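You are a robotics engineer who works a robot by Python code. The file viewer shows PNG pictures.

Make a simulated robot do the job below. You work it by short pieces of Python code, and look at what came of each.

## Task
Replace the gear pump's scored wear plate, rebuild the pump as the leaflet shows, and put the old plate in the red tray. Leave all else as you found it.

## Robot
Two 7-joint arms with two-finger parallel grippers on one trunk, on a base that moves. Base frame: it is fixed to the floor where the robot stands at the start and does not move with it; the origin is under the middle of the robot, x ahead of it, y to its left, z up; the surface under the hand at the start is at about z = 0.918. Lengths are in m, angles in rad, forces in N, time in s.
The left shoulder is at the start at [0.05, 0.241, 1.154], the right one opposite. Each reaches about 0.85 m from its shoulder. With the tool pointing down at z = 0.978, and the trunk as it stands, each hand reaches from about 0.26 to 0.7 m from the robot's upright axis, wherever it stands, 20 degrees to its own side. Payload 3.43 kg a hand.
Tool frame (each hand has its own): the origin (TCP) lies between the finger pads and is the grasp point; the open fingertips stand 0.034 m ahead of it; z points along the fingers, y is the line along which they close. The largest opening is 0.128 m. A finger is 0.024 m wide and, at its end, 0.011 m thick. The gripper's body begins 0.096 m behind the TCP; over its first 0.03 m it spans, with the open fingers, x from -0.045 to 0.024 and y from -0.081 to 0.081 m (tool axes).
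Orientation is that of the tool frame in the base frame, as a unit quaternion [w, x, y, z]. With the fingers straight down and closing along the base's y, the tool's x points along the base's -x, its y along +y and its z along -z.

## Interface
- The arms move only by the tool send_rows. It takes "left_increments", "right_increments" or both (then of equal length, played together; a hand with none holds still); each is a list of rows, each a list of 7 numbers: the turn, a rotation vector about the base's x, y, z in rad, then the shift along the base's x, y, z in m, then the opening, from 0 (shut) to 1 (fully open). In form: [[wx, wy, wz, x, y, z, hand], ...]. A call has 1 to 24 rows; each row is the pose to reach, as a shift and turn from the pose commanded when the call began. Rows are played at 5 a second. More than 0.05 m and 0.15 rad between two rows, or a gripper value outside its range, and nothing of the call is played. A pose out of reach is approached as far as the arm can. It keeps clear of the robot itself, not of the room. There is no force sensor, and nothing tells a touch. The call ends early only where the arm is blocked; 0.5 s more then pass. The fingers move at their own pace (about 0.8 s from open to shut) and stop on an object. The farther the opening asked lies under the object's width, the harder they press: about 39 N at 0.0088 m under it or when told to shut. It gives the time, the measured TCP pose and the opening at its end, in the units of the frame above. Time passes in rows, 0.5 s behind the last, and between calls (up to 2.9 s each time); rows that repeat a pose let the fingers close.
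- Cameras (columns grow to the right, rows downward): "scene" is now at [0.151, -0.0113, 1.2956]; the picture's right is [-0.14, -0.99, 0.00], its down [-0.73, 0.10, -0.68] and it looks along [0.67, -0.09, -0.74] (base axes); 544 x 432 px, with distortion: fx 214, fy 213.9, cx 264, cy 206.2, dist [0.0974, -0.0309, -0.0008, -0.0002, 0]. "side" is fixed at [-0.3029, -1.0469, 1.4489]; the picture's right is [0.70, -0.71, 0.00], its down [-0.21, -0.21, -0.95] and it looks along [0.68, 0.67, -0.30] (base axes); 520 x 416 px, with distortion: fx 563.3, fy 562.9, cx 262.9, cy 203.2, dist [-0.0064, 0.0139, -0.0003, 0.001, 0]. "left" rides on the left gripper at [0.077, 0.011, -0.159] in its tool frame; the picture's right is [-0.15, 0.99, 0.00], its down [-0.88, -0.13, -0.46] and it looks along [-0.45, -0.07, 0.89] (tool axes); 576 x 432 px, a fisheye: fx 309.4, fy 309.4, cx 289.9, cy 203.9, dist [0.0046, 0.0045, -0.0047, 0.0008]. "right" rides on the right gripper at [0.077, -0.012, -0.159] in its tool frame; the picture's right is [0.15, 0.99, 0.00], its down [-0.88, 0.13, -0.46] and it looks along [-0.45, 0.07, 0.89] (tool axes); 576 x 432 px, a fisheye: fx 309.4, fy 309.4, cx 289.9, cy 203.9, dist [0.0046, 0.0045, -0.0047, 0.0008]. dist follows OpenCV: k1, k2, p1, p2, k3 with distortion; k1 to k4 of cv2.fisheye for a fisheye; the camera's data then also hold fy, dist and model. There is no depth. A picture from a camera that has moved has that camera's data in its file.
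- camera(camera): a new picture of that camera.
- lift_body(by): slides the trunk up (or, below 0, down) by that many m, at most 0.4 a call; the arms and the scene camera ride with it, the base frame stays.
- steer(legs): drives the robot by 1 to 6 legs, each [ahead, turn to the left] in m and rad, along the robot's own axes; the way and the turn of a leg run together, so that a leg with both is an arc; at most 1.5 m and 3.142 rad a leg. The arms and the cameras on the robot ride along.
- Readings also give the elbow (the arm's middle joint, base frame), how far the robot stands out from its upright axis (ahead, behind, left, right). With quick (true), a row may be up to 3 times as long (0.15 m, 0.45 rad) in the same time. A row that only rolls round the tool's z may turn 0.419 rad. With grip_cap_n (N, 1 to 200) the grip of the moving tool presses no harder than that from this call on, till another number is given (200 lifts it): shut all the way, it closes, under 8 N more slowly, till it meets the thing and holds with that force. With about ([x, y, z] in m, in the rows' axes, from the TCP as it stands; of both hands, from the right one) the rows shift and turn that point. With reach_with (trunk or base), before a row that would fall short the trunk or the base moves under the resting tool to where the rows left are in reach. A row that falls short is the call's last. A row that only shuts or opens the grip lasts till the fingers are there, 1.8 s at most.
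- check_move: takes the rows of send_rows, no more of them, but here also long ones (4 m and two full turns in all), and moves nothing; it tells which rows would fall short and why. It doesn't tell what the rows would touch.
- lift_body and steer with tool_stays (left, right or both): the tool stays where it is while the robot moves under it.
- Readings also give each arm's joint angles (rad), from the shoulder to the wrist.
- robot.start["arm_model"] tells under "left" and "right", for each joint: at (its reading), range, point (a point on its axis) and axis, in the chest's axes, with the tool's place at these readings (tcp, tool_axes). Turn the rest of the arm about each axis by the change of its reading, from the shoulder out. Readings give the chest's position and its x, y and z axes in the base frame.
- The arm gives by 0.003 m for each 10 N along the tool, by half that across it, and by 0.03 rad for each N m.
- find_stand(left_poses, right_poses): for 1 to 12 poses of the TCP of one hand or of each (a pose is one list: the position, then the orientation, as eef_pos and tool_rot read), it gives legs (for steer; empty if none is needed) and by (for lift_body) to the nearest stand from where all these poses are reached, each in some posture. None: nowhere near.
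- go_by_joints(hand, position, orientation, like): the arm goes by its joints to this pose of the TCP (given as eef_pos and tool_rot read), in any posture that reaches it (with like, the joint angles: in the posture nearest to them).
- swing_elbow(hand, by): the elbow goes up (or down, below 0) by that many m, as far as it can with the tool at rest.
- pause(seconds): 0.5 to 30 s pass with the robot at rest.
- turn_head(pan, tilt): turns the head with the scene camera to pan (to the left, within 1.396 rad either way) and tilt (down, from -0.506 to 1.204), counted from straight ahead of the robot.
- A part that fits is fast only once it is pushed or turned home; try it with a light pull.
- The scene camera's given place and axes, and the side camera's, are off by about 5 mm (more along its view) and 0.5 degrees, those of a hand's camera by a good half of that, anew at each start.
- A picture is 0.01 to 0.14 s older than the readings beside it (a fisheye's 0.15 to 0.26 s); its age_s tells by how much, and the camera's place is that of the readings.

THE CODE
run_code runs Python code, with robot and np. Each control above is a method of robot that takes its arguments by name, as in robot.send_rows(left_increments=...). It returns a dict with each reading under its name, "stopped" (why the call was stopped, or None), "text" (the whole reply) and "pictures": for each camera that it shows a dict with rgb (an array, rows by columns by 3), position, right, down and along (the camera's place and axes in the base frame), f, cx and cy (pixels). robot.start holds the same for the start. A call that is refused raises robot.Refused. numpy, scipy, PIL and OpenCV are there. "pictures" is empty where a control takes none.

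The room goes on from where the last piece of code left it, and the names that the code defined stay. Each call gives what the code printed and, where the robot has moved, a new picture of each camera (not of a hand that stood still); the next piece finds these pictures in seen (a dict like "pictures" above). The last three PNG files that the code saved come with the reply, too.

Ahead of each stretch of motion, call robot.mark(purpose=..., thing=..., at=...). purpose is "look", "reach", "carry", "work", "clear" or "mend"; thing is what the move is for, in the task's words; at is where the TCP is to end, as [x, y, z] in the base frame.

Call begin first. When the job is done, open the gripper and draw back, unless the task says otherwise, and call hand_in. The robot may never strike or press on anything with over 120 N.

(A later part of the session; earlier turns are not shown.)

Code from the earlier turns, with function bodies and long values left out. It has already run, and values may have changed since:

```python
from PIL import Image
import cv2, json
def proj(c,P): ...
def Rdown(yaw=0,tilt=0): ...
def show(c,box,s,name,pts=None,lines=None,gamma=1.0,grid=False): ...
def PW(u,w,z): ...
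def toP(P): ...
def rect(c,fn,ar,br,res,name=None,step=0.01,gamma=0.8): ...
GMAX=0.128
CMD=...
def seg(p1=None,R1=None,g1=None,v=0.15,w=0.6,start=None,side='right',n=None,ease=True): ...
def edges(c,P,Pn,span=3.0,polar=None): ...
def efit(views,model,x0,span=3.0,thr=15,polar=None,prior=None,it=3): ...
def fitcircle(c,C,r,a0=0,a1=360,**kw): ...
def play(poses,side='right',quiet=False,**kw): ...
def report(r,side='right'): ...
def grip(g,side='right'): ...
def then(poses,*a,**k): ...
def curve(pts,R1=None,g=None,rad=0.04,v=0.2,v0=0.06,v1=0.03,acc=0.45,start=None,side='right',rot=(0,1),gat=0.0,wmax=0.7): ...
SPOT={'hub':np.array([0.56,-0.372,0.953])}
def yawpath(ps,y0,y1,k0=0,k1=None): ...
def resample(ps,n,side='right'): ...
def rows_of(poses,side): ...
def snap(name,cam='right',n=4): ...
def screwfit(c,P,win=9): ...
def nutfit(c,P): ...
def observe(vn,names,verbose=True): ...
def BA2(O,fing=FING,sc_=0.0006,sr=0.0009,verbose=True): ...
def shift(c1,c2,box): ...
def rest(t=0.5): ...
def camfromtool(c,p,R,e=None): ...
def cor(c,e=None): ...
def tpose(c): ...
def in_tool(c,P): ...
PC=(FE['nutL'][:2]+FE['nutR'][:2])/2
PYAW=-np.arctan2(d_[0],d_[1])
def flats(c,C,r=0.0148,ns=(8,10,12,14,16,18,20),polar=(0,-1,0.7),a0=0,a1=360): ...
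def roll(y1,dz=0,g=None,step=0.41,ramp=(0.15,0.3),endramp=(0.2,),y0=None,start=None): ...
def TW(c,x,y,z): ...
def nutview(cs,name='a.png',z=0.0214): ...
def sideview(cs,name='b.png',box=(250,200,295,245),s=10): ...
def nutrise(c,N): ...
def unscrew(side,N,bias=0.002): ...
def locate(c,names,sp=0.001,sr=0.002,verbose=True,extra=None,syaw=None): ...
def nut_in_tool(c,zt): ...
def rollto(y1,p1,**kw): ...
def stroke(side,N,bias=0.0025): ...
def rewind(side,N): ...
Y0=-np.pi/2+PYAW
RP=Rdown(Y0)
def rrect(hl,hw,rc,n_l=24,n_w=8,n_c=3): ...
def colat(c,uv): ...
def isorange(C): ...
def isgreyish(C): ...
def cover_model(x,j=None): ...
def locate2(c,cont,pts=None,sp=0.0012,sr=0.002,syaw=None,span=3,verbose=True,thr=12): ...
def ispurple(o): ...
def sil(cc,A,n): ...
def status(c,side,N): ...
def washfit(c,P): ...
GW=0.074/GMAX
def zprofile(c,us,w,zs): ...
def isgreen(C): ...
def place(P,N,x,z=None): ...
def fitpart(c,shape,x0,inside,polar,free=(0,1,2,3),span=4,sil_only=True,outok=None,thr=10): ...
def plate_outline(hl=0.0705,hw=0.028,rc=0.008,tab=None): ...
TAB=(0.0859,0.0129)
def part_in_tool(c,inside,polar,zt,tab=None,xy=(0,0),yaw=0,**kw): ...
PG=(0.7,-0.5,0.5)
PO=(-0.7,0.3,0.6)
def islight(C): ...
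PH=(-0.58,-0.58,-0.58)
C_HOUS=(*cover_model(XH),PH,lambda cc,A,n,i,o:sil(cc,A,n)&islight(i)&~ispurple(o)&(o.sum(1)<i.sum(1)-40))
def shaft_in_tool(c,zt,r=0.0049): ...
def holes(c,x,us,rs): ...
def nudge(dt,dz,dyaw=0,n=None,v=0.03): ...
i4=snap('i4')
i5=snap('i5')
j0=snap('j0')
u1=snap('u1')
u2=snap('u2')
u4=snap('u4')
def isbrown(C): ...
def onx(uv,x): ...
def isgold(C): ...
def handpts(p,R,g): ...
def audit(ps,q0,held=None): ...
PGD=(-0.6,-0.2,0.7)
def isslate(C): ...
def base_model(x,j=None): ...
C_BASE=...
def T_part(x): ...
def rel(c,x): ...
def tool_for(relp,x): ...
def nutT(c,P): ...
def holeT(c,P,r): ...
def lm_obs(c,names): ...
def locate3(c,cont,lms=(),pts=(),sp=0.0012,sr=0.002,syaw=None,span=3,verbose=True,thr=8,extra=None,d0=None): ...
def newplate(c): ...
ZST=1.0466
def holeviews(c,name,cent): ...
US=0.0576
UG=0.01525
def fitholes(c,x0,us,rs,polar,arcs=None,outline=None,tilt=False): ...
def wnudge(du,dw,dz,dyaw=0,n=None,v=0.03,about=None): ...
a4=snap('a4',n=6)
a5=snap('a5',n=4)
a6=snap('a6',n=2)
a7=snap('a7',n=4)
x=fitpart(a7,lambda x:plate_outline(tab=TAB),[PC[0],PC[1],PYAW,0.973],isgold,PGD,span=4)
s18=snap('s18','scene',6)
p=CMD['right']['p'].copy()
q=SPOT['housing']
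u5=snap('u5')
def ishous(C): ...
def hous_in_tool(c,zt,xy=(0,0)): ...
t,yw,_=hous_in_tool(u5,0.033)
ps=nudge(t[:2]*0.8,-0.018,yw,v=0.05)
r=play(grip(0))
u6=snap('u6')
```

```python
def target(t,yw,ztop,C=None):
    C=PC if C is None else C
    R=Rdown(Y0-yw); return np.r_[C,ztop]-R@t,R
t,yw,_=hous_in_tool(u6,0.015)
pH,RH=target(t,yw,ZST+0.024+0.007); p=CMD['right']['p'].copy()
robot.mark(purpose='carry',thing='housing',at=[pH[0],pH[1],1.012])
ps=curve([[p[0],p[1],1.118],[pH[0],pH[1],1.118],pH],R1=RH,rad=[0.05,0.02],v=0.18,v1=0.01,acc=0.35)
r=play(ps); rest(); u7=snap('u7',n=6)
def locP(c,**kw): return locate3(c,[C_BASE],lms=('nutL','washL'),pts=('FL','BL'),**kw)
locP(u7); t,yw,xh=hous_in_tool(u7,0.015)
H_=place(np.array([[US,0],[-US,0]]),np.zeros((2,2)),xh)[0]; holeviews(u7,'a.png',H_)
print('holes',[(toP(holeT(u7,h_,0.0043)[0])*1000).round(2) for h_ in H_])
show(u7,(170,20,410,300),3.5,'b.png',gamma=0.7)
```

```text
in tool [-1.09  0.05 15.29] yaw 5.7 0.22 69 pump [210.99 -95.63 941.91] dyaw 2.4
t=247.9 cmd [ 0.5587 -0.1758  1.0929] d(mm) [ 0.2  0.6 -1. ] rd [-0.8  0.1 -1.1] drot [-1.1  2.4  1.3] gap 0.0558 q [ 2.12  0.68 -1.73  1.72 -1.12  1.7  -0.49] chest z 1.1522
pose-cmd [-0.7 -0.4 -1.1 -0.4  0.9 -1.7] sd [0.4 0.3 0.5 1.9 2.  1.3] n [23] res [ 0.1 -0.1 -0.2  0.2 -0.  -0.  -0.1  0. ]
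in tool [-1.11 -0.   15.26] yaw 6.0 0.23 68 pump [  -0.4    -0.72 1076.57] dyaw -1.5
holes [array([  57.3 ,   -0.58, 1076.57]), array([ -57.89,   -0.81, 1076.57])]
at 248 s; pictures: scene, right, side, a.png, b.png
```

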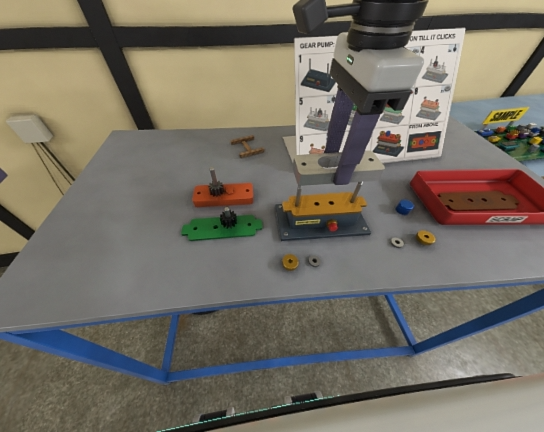

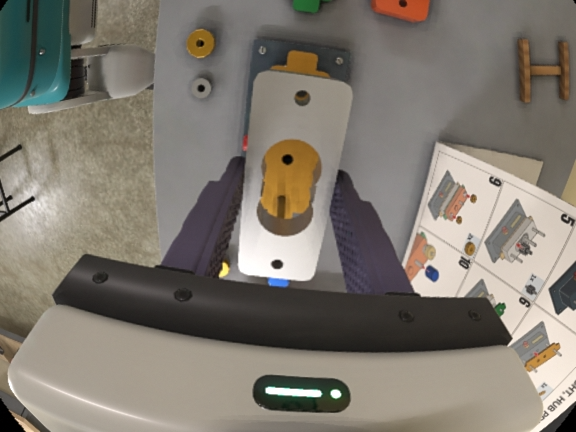

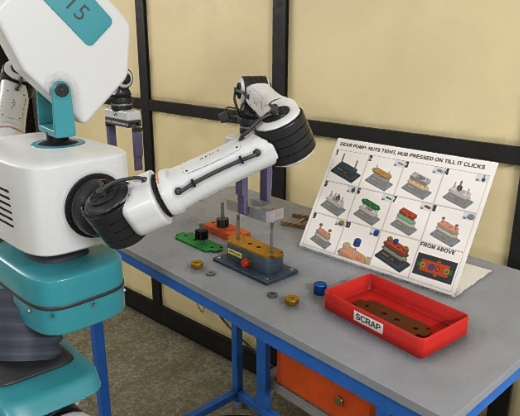

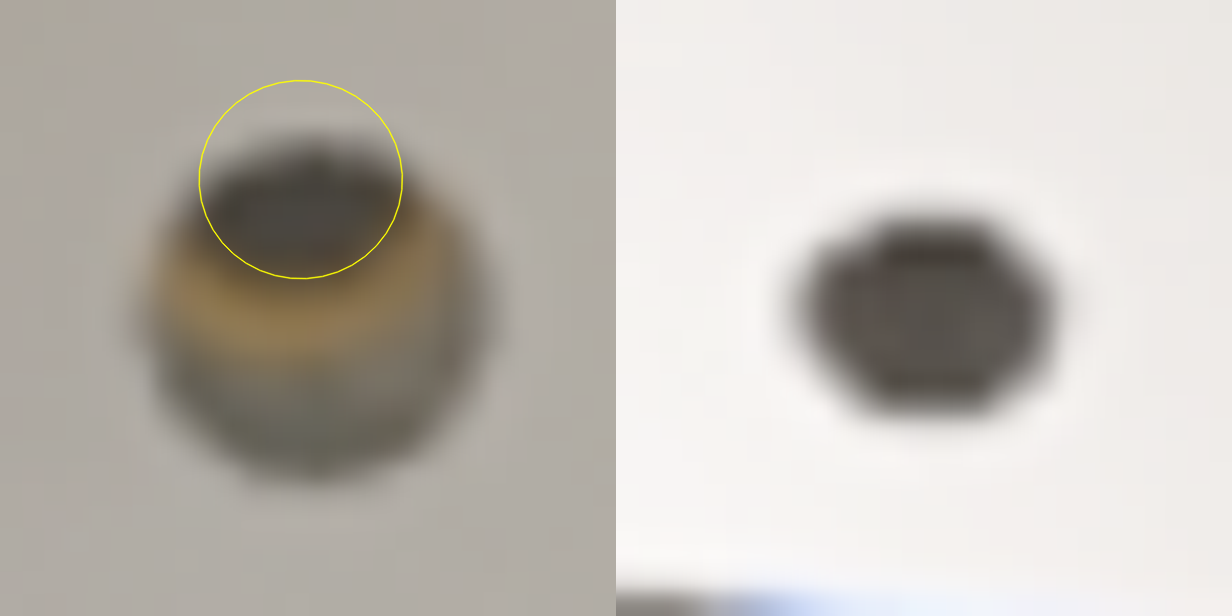

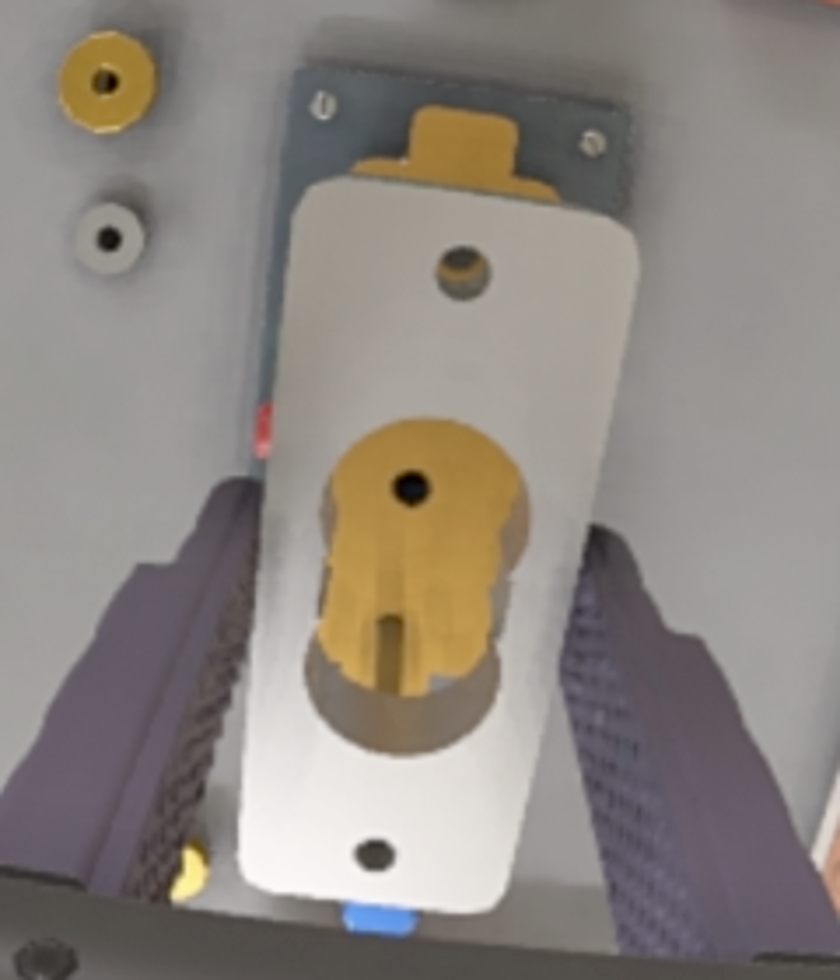

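```python
ps=wnudge(0.0002,0.0005,-0.004,0.001,n=1,about=PC); ps=then(ps,ps[-1][0]+[0,0,-0.010],n=4,ease=False)
r=play(ps); u8=snap('u8'); locP(u8); t,yw,xh=hous_in_tool(u8,0.015)
print('top',xh[3])
if xh[3]<ZST+0.024-0.005:
    p=CMD['right']['p'].copy(); q=np.r_[p[:2],0.997+t[2]-0.0003]
    ps=seg(q+[0,0,0.003],v=0.05); r=play(then(ps,q,n=2,ease=False)); u9=snap('u9'); locP(u9); t,yw,xh=hous_in_tool(u9,0.015)
    show(u9,(170,20,410,300),3.5,'b.png',gamma=0.7)
```

```text
t=249.7 cmd [ 0.5592 -0.1756  1.0789] d(mm) [ 1.4 -0.7 -1. ] rd [ 0.4  0.2 -1.2] drot [-2.7  3.  -0.4] gap 0.0558 q [ 2.1   0.69 -1.74  1.74 -1.14  1.67 -0.48] chest z 1.1522
pose-cmd [-1.  -0.7 -0.7 -0.7  1.5 -2.3] sd [0.4 0.3 0.6 2.  2.2 1.2] n [22] res [ 0.2 -0.  -0.3  0.1 -0.1 -0.1 -0.1  0. ]
in tool [-1.21  0.02 15.35] yaw 5.7 0.24 72 pump [  -0.71   -0.48 1062.79] dyaw -1.4
top 1.0627919839840654
t=251.9 cmd [ 0.5592 -0.1756  1.012 ] d(mm) [-0.3  0.3  0.8] rd [ 0.8 -0.5  1.6] drot [-2.2  1.9 -0.3] gap 0.0558 q [ 2.    0.71 -1.81  1.83 -1.25  1.54 -0.45] chest z 1.152
pose-cmd [-0.  -0.   0.5 -0.7  0.8  0.2] sd [0.2 0.2 0.3 1.9 1.9 0.8] n [28] res [ 0.2  0.  -0.2  0.1 -0.1 -0.1 -0.   0. ]
in tool [-0.92  0.05 15.47] yaw 4.7 0.22 74 pump [  0.34   0.47 997.05] dyaw 0.2
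at 252 s; pictures: scene, right, side, b.png
```

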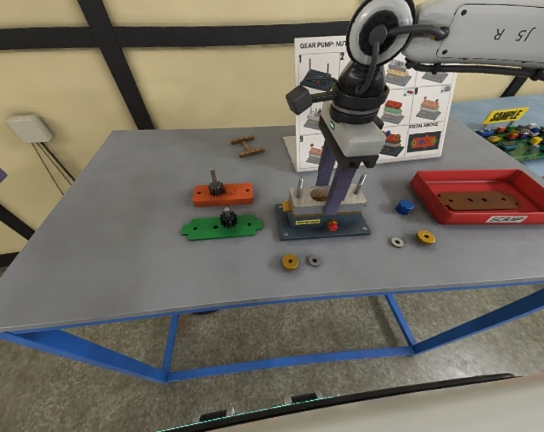

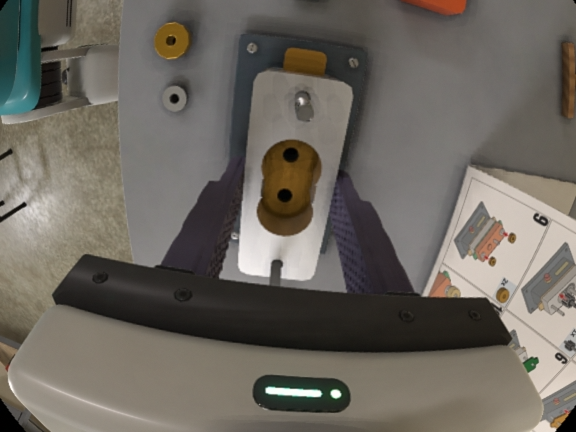

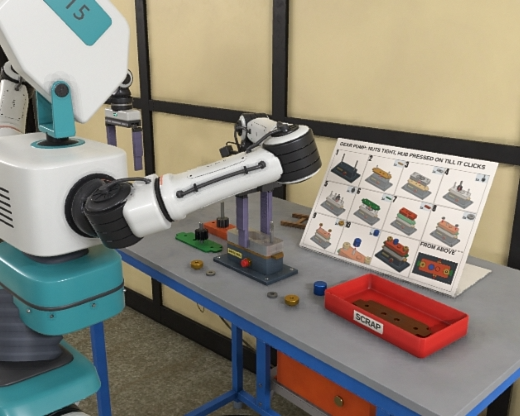

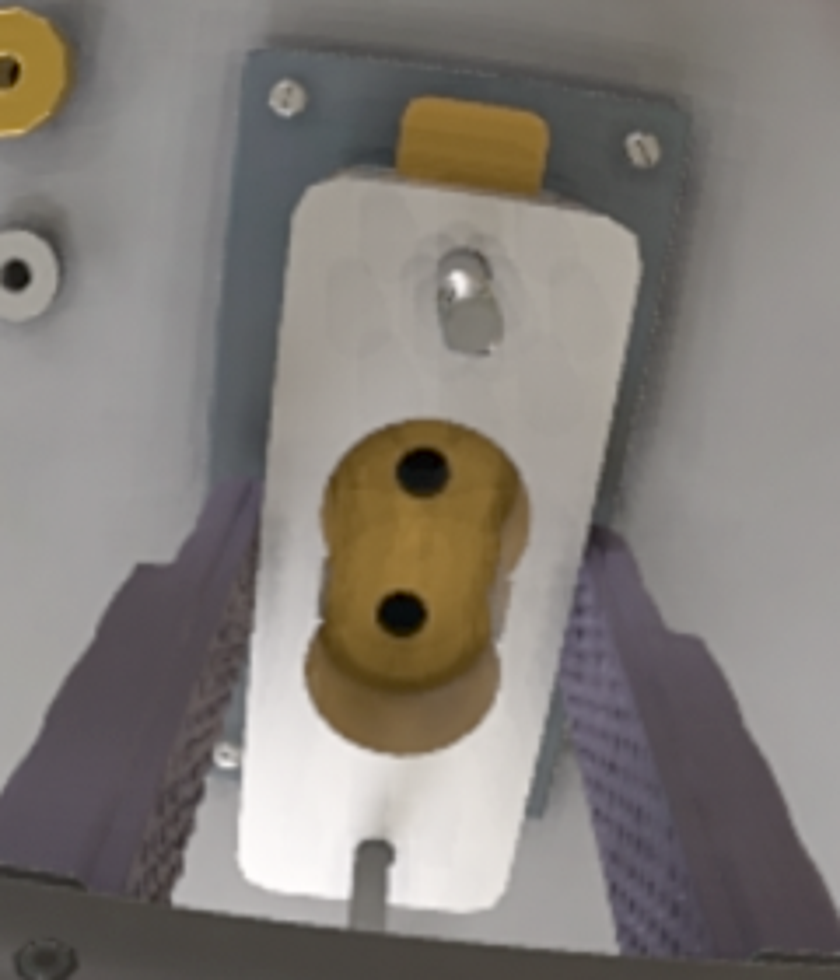

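```python
play(wnudge(-0.0004,-0.0006,0.0004,n=1),quiet=True)
robot.mark(purpose='clear',thing='housing',at=[PC[0],PC[1],1.1])
play(grip(GW),quiet=True); u10=snap('u10'); locP(u10); t,yw,XHO=hous_in_tool(u10,0.015)
p=CMD['right']['p'].copy(); q=SPOT['drive']
robot.mark(purpose='reach',thing='drive gear',at=q.tolist())
ps=curve([[p[0],p[1],1.11],[q[0],q[1],1.11],q+[0,0,0.014]],R1=RP,rad=[0.02,0.05],v1=0.015,g=0.026/GMAX,gat=0.35)
r=play(ps); rest(); j5=snap('j5'); t,_,_=part_in_tool(j5,isorange,PO,0.076,xy=(-0.015,0)); ts=shaft_in_tool(j5,t[2]-0.071)
show(j5,(220,60,360,280),4,'b.png',gamma=0.65)
```

```text
pose-cmd [ 0.1  0.1 -0.6 -1.2  0.3 -0.4] sd [0.2 0.2 0.3 2.  1.8 0.7] n [40] res [ 0.1  0.  -0.2  0.1 -0.1 -0.1  0.  -0.1]
in tool [-1.06 -0.15 15.3 ] yaw 4.4 0.21 80 pump [ -0.07  -0.17 996.55] dyaw -0.7
t=256.3 cmd [0.6605 0.0508 1.0125] d(mm) [-0.9  0.8 -0.1] rd [ 0.6 -0.2  0.1] drot [-1.3  1.3 -3.6] gap 0.0261 q [ 1.86 -0.14 -1.78  0.81 -1.2   1.59 -0.59] chest z 1.1543
in tool [-15.12   0.93  74.2 ] yaw -2.9 mrad rms 0.12 44 world [ 0.6607  0.0356 -0.0499  0.9383]
shaft top in tool [-0.17  0.16  3.2 ] (np.float64(0.00436265000159635), 0.95, 47)
at 257 s; pictures: scene, right, side, b.png
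```

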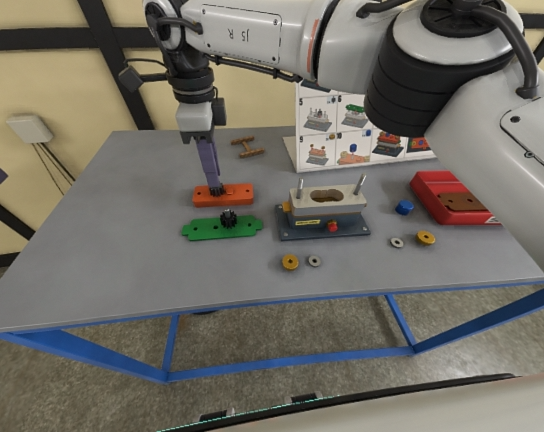

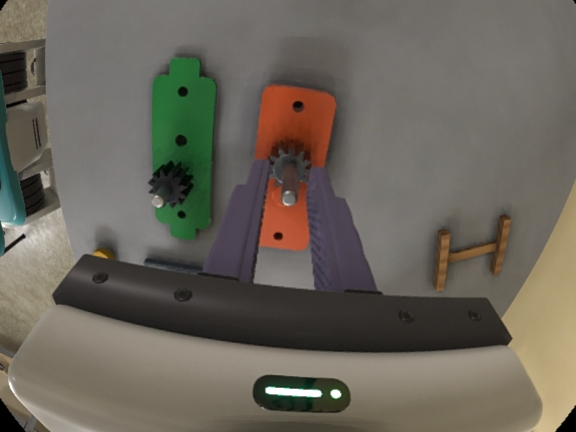

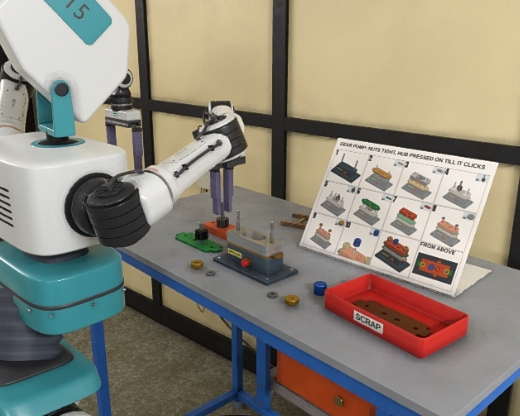

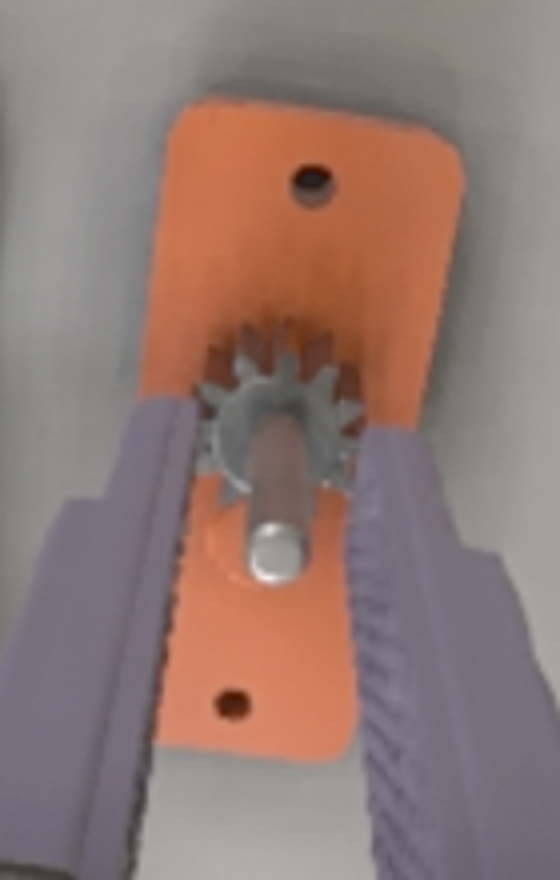

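```python
play(nudge((0,0.0005),-0.013,v=0.04),quiet=True); r=play(grip(0)); j6=snap('j6',n=6); t,ywc,_=part_in_tool(j6,isorange,PO,0.061,xy=(-0.015,0)); ts=shaft_in_tool(j6,t[2]-0.071)
assert 0.007<r['right_finger_gap']<0.011
AXD=np.array([t[0]+UG,0.0001,t[2]]); print('axis',AXD*1000)
p=CMD['right']['p'].copy(); GD=PW(UG,0,0)[:2]; GI=PW(-UG,0,0)[:2]
pH=np.r_[GD,0.997+0.004]-RP@AXD
robot.mark(purpose='carry',thing='drive gear',at=[pH[0],pH[1],1.034])
ps=seg(p+[0,0,0.024],v=0.05,ease=False)
ps+=curve([[p[0],p[1],1.15],[pH[0],pH[1],1.15],pH+[0,0,0.02],pH],rad=[0.05,0.025,0.005],v=0.18,v1=0.01,acc=0.35,start=ps[-1])
r=play(ps); rest(); j7=snap('j7',n=6)
C_HOUS=(*place(*rrect(0.0705,0.028,0.008),[XHO[0],XHO[1],XHO[2],0.997]),PH,C_HOUS[3])
locate3(j7,[C_BASE,C_HOUS],lms=('nutL','washL'),pts=('FL','BL')); shaft_in_tool(j7,t[2]-0.071)
p,R=tpose(j7); print('gear bottom centre',toP(p+R@AXD)*1000)
def gearview(c,z,u0,name,r_=0.0173):
    im=rect(c,lambda a,b:PW(a,b,z),(u0+0.03,u0-0.02),(0.025,-0.025),0.00005,step=0.005,gamma=0.55)
    for rr,col in((r_,(255,255,0)),): cv2.circle(im,(600,500),int(rr/0.00005),col,1,cv2.LINE_AA)
    Image.fromarray(im).save(name)
gearview(j7,0.997,UG,'a.png',0.018); gearview(j7,(p+R@AXD)[2]+0.0235,UG,'b.png')
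```

```text
t=258.7 cmd [0.661  0.0508 0.9995] d(mm) [ 0.6  0.1 -0.5] rd [-0.2  0.5  0.3] drot [ 0.1 -0.2 -3.6] gap 0.0092 q [ 1.84 -0.14 -1.78  0.83 -1.21  1.57 -0.58] chest z 1.1543
in tool [-15.12   0.22  61.57] yaw 7.5 mrad rms 0.11 39 world [ 0.6605  0.0357 -0.0396  0.9379]
shaft top in tool [-1.38  0.05 -9.43] (np.float64(0.0037576632662946357), 0.93, 48)
axis [ 0.1339  0.1    61.5651]
t=262.6 cmd [ 0.5593 -0.1618  1.0626] d(mm) [ 0.2  0.1 -0.7] rd [ 1.  -0.2  0.2] drot [-0.2  1.4 -5.3] gap 0.0092 q [ 2.05  0.66 -1.73  1.76 -1.17  1.64 -0.44] chest z 1.1533
pose-cmd [-0.1 -0.3 -0.7 -0.4 -0.2 -5.4] sd [0.2 0.3 0.3 1.9 1.3 1. ] n [36, 21] res [ 0.2 -0.2 -0.1  0.1 -0.   0.   0.   0. ]
shaft top in tool [-1.08  0.02 -9.43] (np.float64(0.00384296327496022), 0.82, 47)
gear bottom centre [  14.8867   -0.0585 1000.2666]
at 263 s; pictures: scene, right, side, a.png, b.png
```

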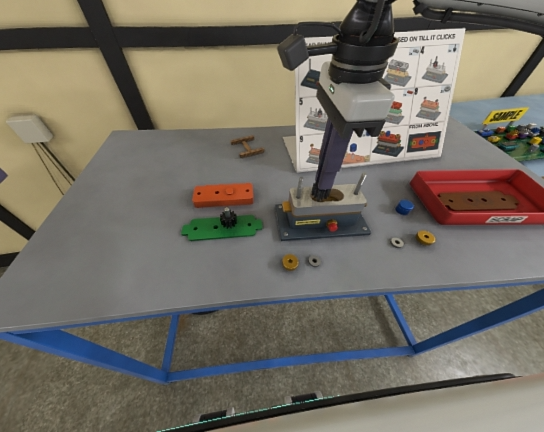

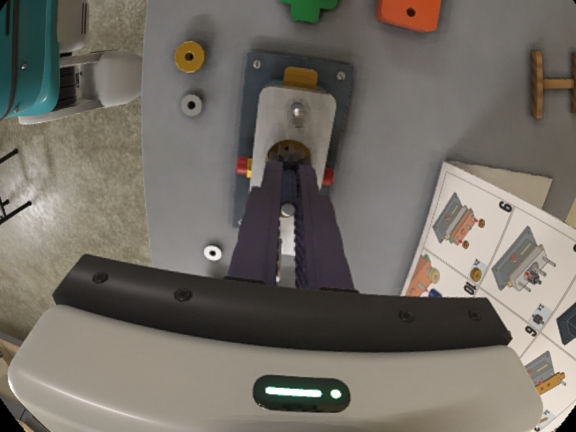

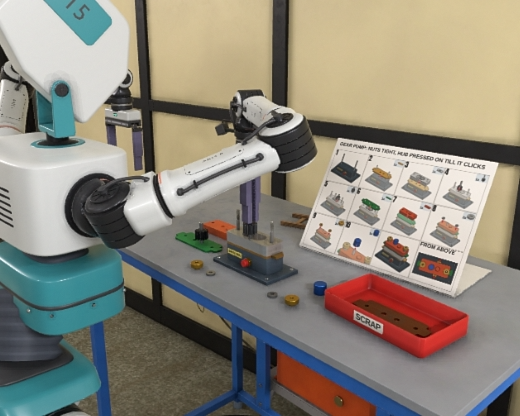

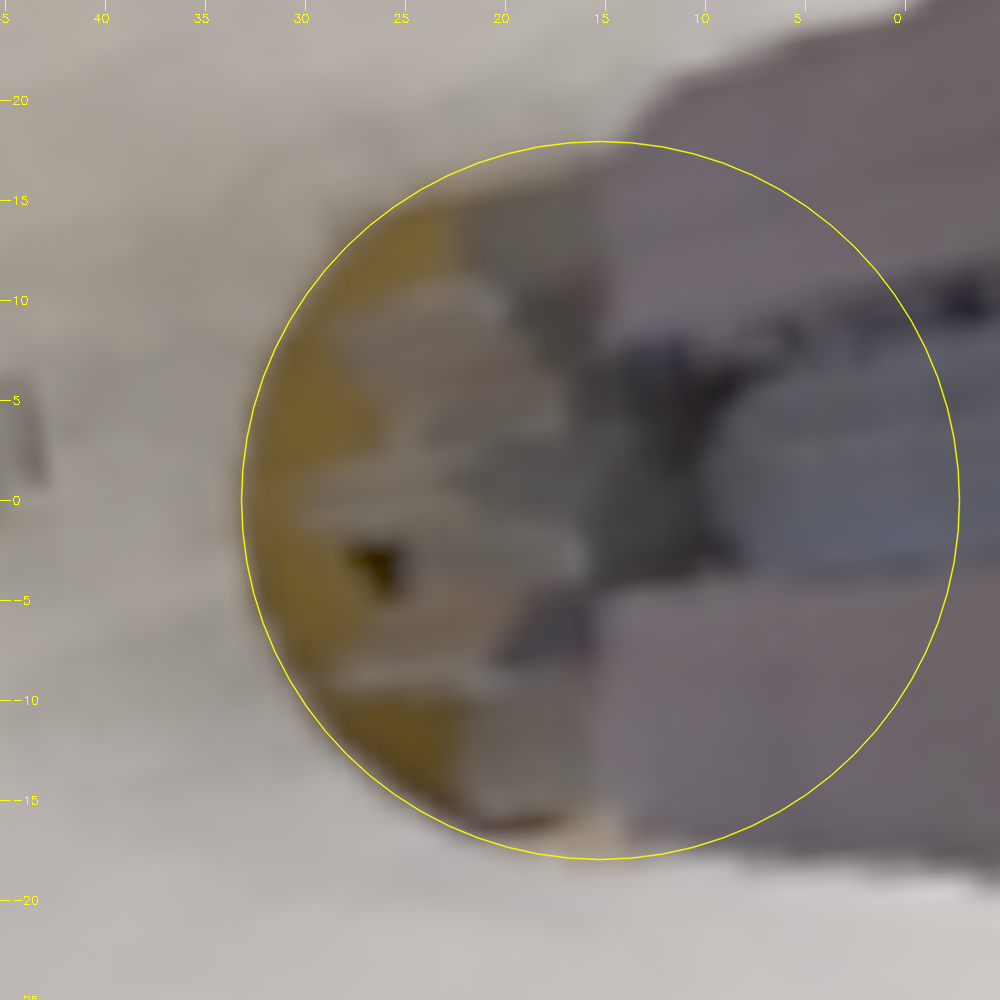

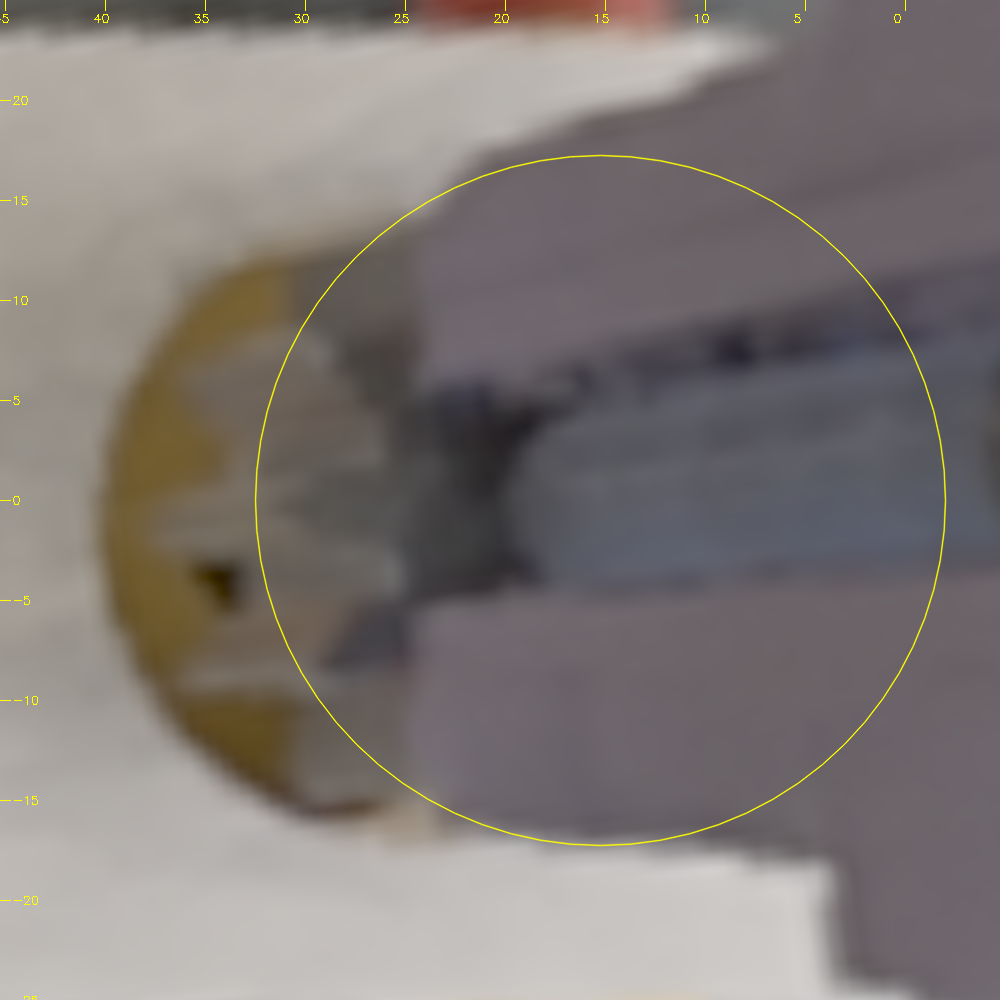

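```python
ps=wnudge(0.0003,0,-0.002,n=1); ps=then(ps,ps[-1][0]+[0,0,-0.012],n=5,ease=False)
r=play(ps); j8=snap('j8'); d=locate3(j8,[C_BASE,C_HOUS],lms=('nutL','washL'),pts=('FL','BL')); shaft_in_tool(j8,-0.0094)
p,R=tpose(j8); b_=p+R@AXD; print('gear bottom centre',toP(b_)*1000)
if d[2]<0.0015:
    q=CMD['right']['p'].copy(); q[2]=0.973+AXD[2]-0.0003
    r=play(seg(q,v=0.025)); j9=snap('j9'); d=locate3(j9,[C_BASE,C_HOUS],lms=('nutL','washL'),pts=('FL','BL')); shaft_in_tool(j9,-0.0094)
    p,R=tpose(j9); print('gear bottom centre',toP(p+R@AXD)*1000); gearview(j9,0.9965,UG,'a.png')
```

```text
t=264.6 cmd [ 0.5593 -0.1615  1.0486] d(mm) [-0.5 -0.9 -1.1] rd [ 0.1  0.1 -0.5] drot [-0.4 -0.3 -5.8] gap 0.0092 q [ 2.04  0.66 -1.76  1.78 -1.19  1.61 -0.44] chest z 1.1531
pose-cmd [-0.2 -0.1  0.6 -0.5 -2.3 -4.5] sd [0.1 0.2 0.3 1.9 1.4 0.9] n [36, 23] res [-0.   0.1  0.1  0.   0.  -0.1  0.  -0.1]
shaft top in tool [-1.2   0.05 -9.4 ] (np.float64(0.003885165191856352), 0.75, 49)
gear bottom centre [ 15.4601  -0.031  987.5978]
t=265.6 cmd [ 0.5593 -0.1615  1.0343] d(mm) [2.1 0.2 1.2] rd [ 0.2 -0.   1.8] drot [-1.1 -1.1 -4.1] gap 0.0092 q [ 2.02  0.67 -1.77  1.79 -1.21  1.58 -0.43] chest z 1.1532
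pose-cmd [ 0.2  0.2  2.1 -1.3  0.6 -4.2] sd [0.1 0.2 0.3 2.  1.3 0.9] n [38, 19] res [ 0.1  0.1 -0.2 -0.  -0.  -0.1  0.1 -0. ]
shaft top in tool [-1.23  0.04 -9.4 ] (np.float64(0.0038525681708215477), 0.77, 49)
gear bottom centre [ 15.6701   0.1353 974.8321]
at 266 s; pictures: scene, right, side, a.png
```

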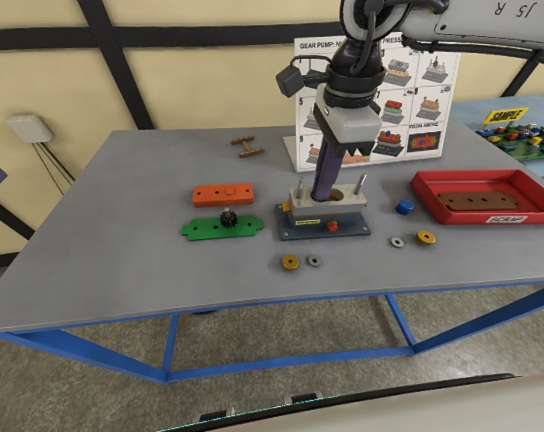

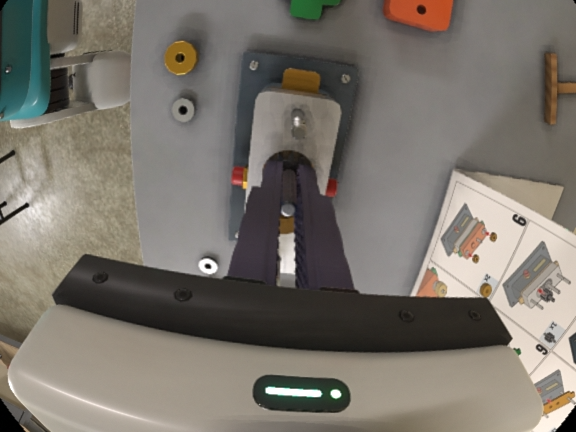

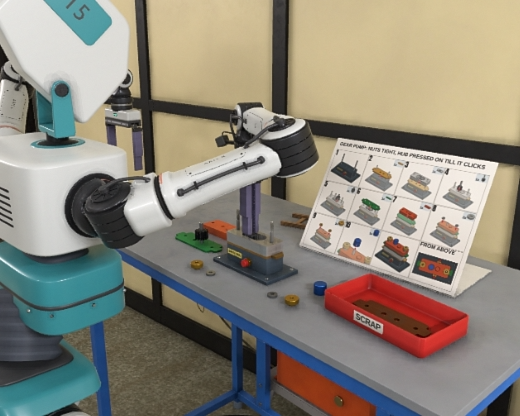

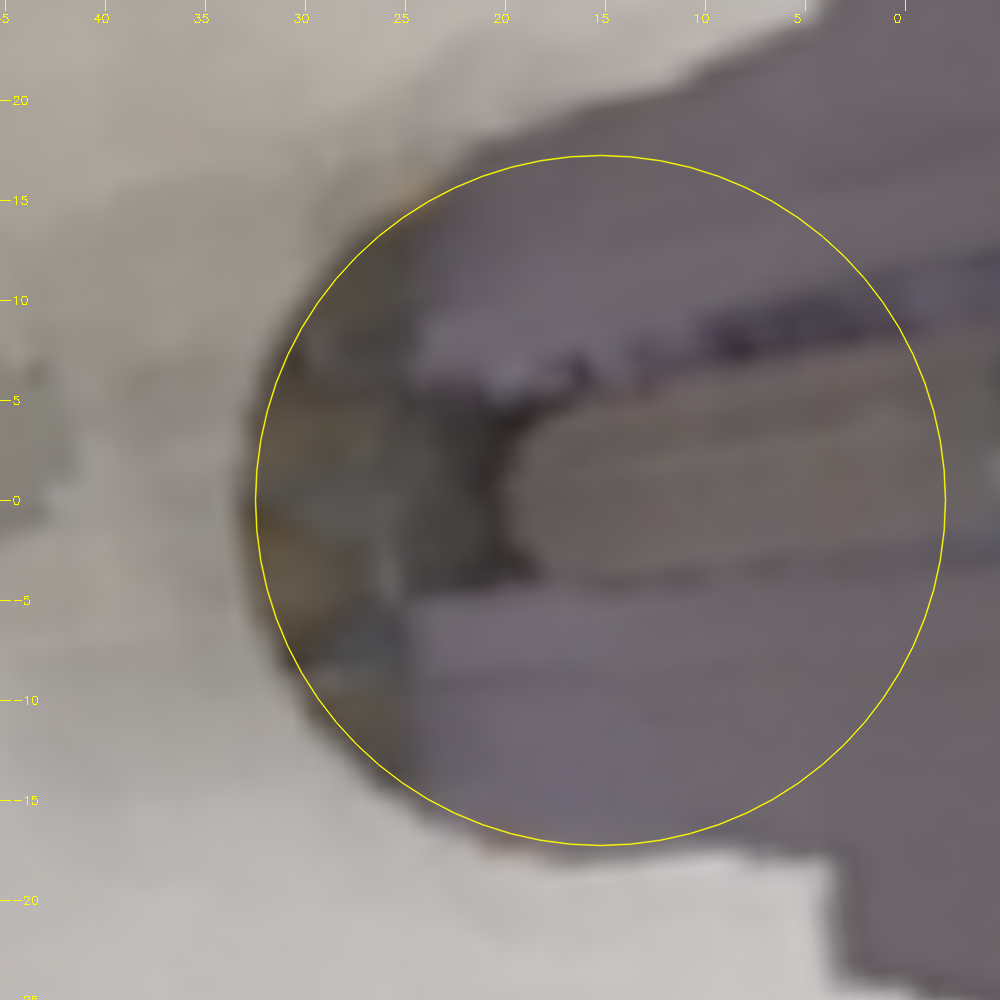

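```python
robot.mark(purpose='clear',thing='drive gear',at=[GD[0],GD[1],1.1])
r=play(grip(0.026/GMAX)); j10=snap('j10',n=6); locate3(j10,[C_BASE,C_HOUS],lms=('nutL','washL'),pts=('FL','BL'))
for c_ in (j0,j10):
    f_=fitcircle(c_,PW(UG,0,1.044),0.0049,thr=5,polar=PH); print((toP(f_[0])*1000).round(2),f_[1:])
im=[rect(c_,lambda a,b:PW(a,b,0.9965),(0.04,-0.04),(0.022,-0.022),0.00008,step=0.005,gamma=0.55) for c_ in (j0,j10)]
Image.fromarray(np.vstack(im)).save('a.png')
```

```text
t=266.4 cmd [ 0.5593 -0.1615  1.0343] d(mm) [-0.7  0.3 -1.5] rd [ 0.3 -1.1 -0.3] drot [ 0.2  0.2 -5.3] gap 0.0265 q [ 2.02  0.67 -1.77  1.79 -1.21  1.58 -0.43] chest z 1.1531
pose-cmd [ 0.3  0.1 -0.9 -1.1 -0.5 -4.3] sd [0.1 0.2 0.3 2.  1.3 1. ] n [23, 21] res [ 0.3  0.2 -0.4 -0.  -0.  -0.2  0.1 -0.1]
[  14.54   -0.24 1044.  ] (np.float64(0.004105967999610173), 0.3, 46)
[  14.42    0.06 1044.  ] (np.float64(0.003994033979572892), 0.28, 48)
at 266 s; pictures: scene, right, side, a.png
```

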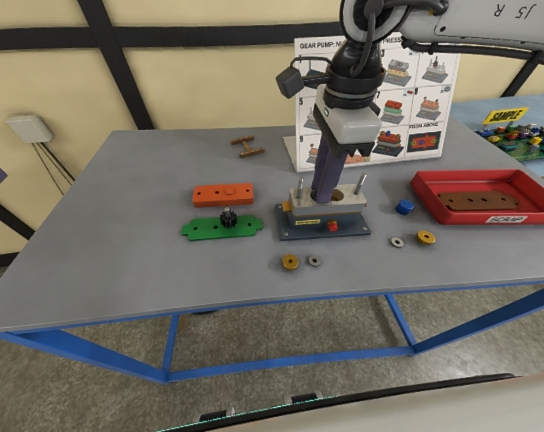

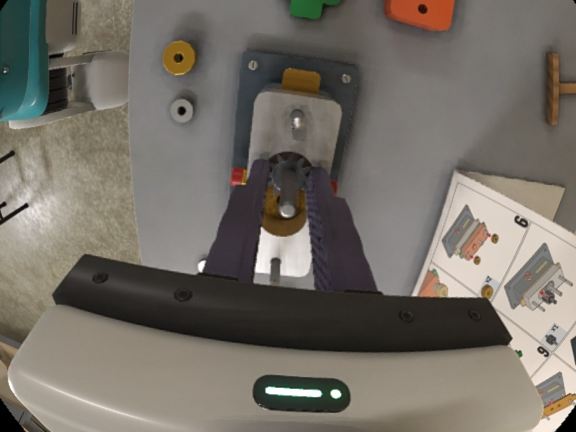

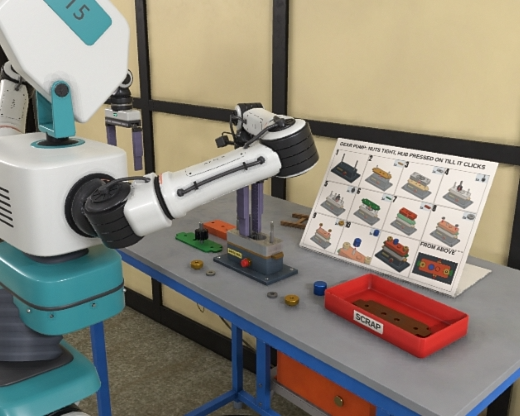

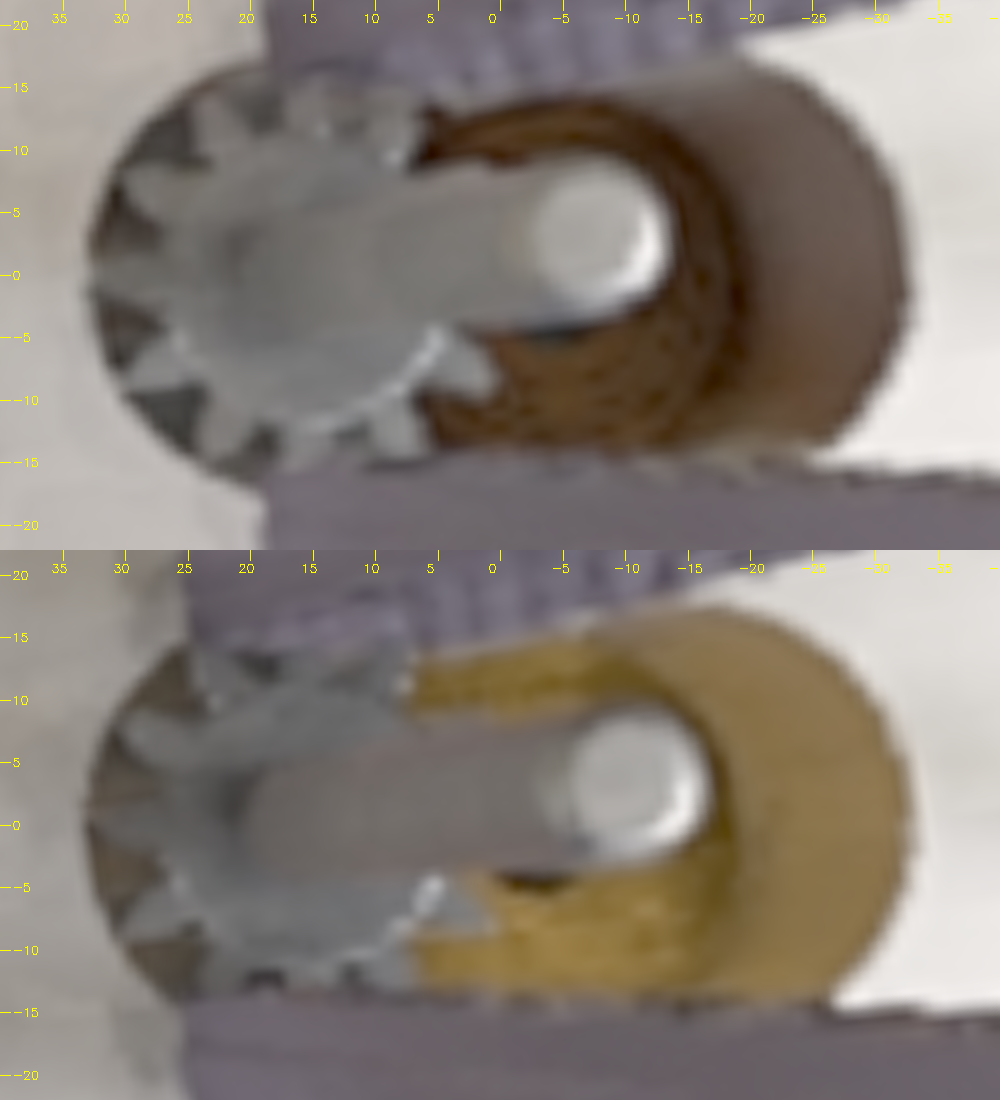

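```python
p=CMD['right']['p'].copy(); q=SPOT['idler']+[0.0005,-0.0003,0]
robot.mark(purpose='reach',thing='idler gear',at=q.tolist())
ps=curve([[p[0],p[1],1.11],[q[0],q[1],1.11],q+[0,0,0.012]],R1=RP,rad=[0.02,0.05],v1=0.015)
r=play(ps); rest(); i6=snap('i6',n=6); t,_,_=part_in_tool(i6,isgreen,PG,0.086,TAB,xy=(0.015,0)); ts=shaft_in_tool(i6,t[2]-0.058)
print('hole in tool',(t[0]-UG)*1000,t[1]*1000)
def toolview(c,z,xy=(0,0),res=0.00008): return rect(c,lambda a,b:TW(c,b+xy[0],a+xy[1],z),(-0.024,0.024),(0.03,-0.024),res,step=0.005,gamma=0.5)
Image.fromarray(np.hstack([toolview(i5,0.0737-0.0365),toolview(i6,t[2]-0.0365)])).save('a.png')
```

```text
t=269.0 cmd [0.5656 0.0242 1.0085] d(mm) [0.7 1.4 0.1] rd [0.2 0.5 0.2] drot [ 1.  -1.3 -4.3] gap 0.0265 q [ 1.95  0.11 -1.76  1.45 -1.18  1.48 -0.24] chest z 1.1536
in tool [15.18  0.04 86.38] yaw 7.0 mrad rms 0.34 76 world [ 0.5664  0.0394 -0.0401  0.9221]
shaft top in tool [ 0.47 -0.59 28.38] (np.float64(0.004719599604831525), 0.49, 49)
hole in tool -0.07457698930846655 0.04287796804721622
at 270 s; pictures: scene, right, side, a.png
```

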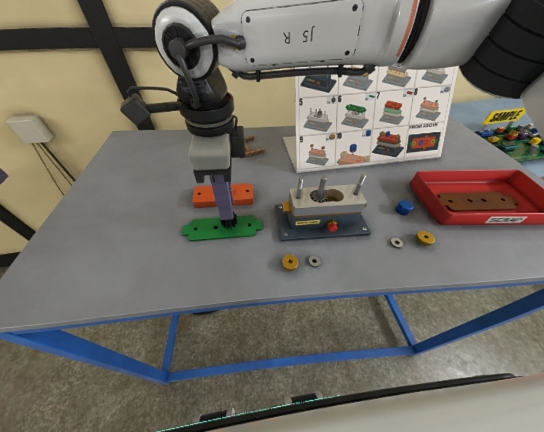

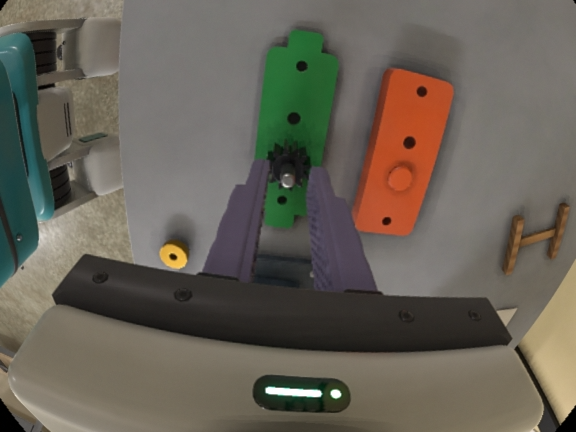

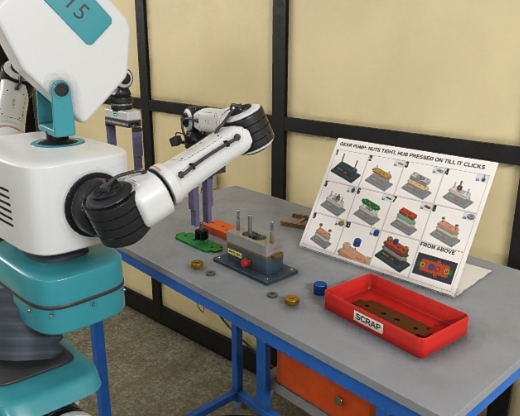

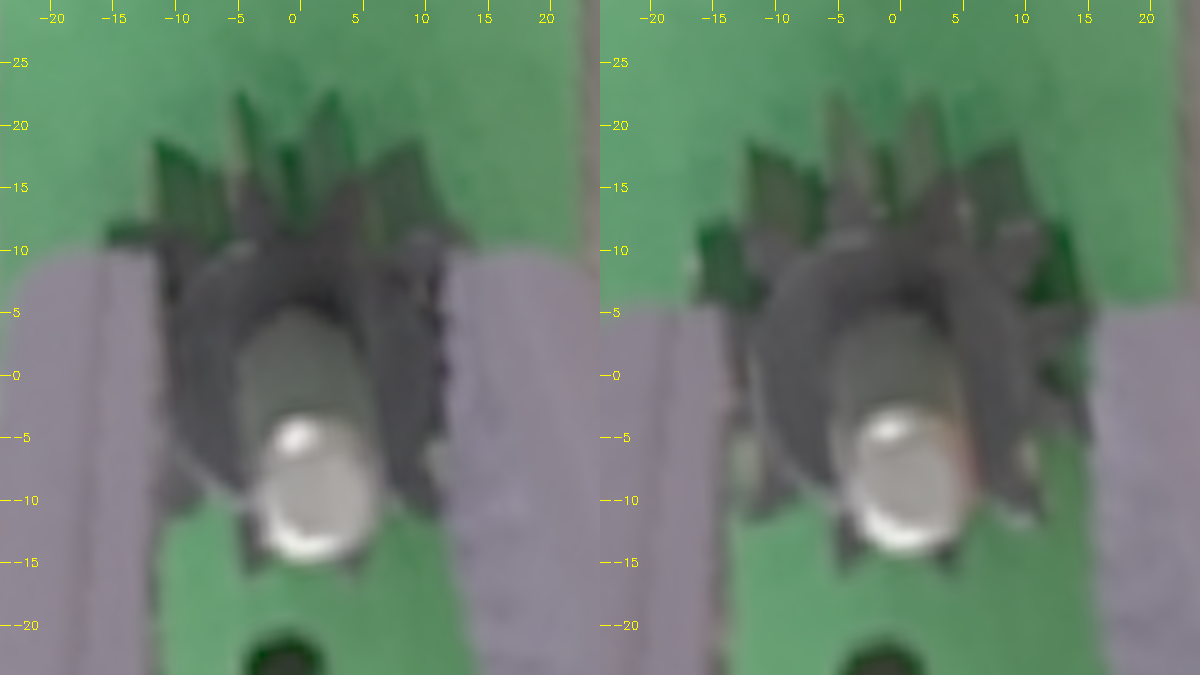

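```python
play(nudge((0.0002,-0.0003),-0.0122,v=0.04),quiet=True); r=play(grip(0)); i7=snap('i7',n=6); t,_,_=part_in_tool(i7,isgreen,PG,0.074,TAB,xy=(0.015,0)); ts=shaft_in_tool(i7,0.0161)
assert 0.007<r['right_finger_gap']<0.011
print('vs first grip: teeth',shift(i4,i7,(268,140,312,162)),'tip',shift(i4,i7,(282,178,295,197)))
AXI=np.array([t[0]-UG,0.0001,0.0610+(t[2]-0.07385)]); print('axis',AXI*1000)
p=CMD['right']['p'].copy(); RI=Rdown(Y0+0.002)
pH=np.r_[GI,0.997+0.004]-RI@AXI
robot.mark(purpose='carry',thing='idler gear',at=[pH[0],pH[1],1.034])
ps=seg(p+[0,0,0.012],v=0.04,ease=False)
ps+=curve([[p[0],p[1],1.155],[pH[0],pH[1],1.155],pH+[0,0,0.02],pH],R1=RI,rad=[0.05,0.015,0.005],v=0.18,v1=0.01,acc=0.35,start=ps[-1])
r=play(ps); rest(); i8=snap('i8',n=6)
locate3(i8,[C_BASE,C_HOUS],lms=('nutL','washL'),pts=('FL','BL')); shaft_in_tool(i8,0.0161)
p,R=tpose(i8); print('gear bottom centre',toP(p+R@AXI)*1000)
rect(i8,lambda a,b:PW(a,b,0.999),(0.036,-0.03),(0.022,-0.022),0.00005,'a.png',step=0.005,gamma=0.5)
Image.fromarray(np.hstack([toolview(i4,0.061),toolview(i7,0.061)])).save('b.png')
```

```text
t=271.1 cmd [0.5653 0.0245 0.9963] d(mm) [-0.3  0.9  0.8] rd [-0.4  1.  -0.2] drot [-1.   0.6 -4.4] gap 0.0089 q [ 1.93  0.11 -1.78  1.46 -1.19  1.46 -0.23] chest z 1.1536
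in tool [14.91  0.72 73.7 ] yaw 5.4 mrad rms 0.29 72 world [ 0.5667  0.0393 -0.0416  0.9226]
shaft top in tool [-0.88 -0.34 16.1 ] (np.float64(0.0038101734879956435), 0.91, 43)
vs first grip: teeth [0.0872 0.0742] tip [-0.1024  0.2001]
axis [-0.3425  0.1    60.8492]
t=274.8 cmd [ 0.5578 -0.1918  1.0618] d(mm) [ 1.2 -0.7 -1.2] rd [-0.  -1.6 -2.6] drot [0.3 1.  0.9] gap 0.0089 q [ 2.05  0.75 -1.73  1.79 -1.2   1.66 -0.5 ] chest z 1.1563
pose-cmd [-0.3 -1.7 -1.2 -0.2  0.2  0.2] sd [0.1 0.2 0.3 1.6 1.2 0.8] n [44, 47] res [ 0.2 -0.2 -0.4  0.   0.  -0.  -0.2  0. ]
shaft top in tool [-0.86 -0.12 16.1 ] (np.float64(0.003798605643460164), 0.83, 49)
gear bottom centre [-16.9662  -0.2665 999.7647]
at 275 s; pictures: scene, right, side, a.png, b.png
```

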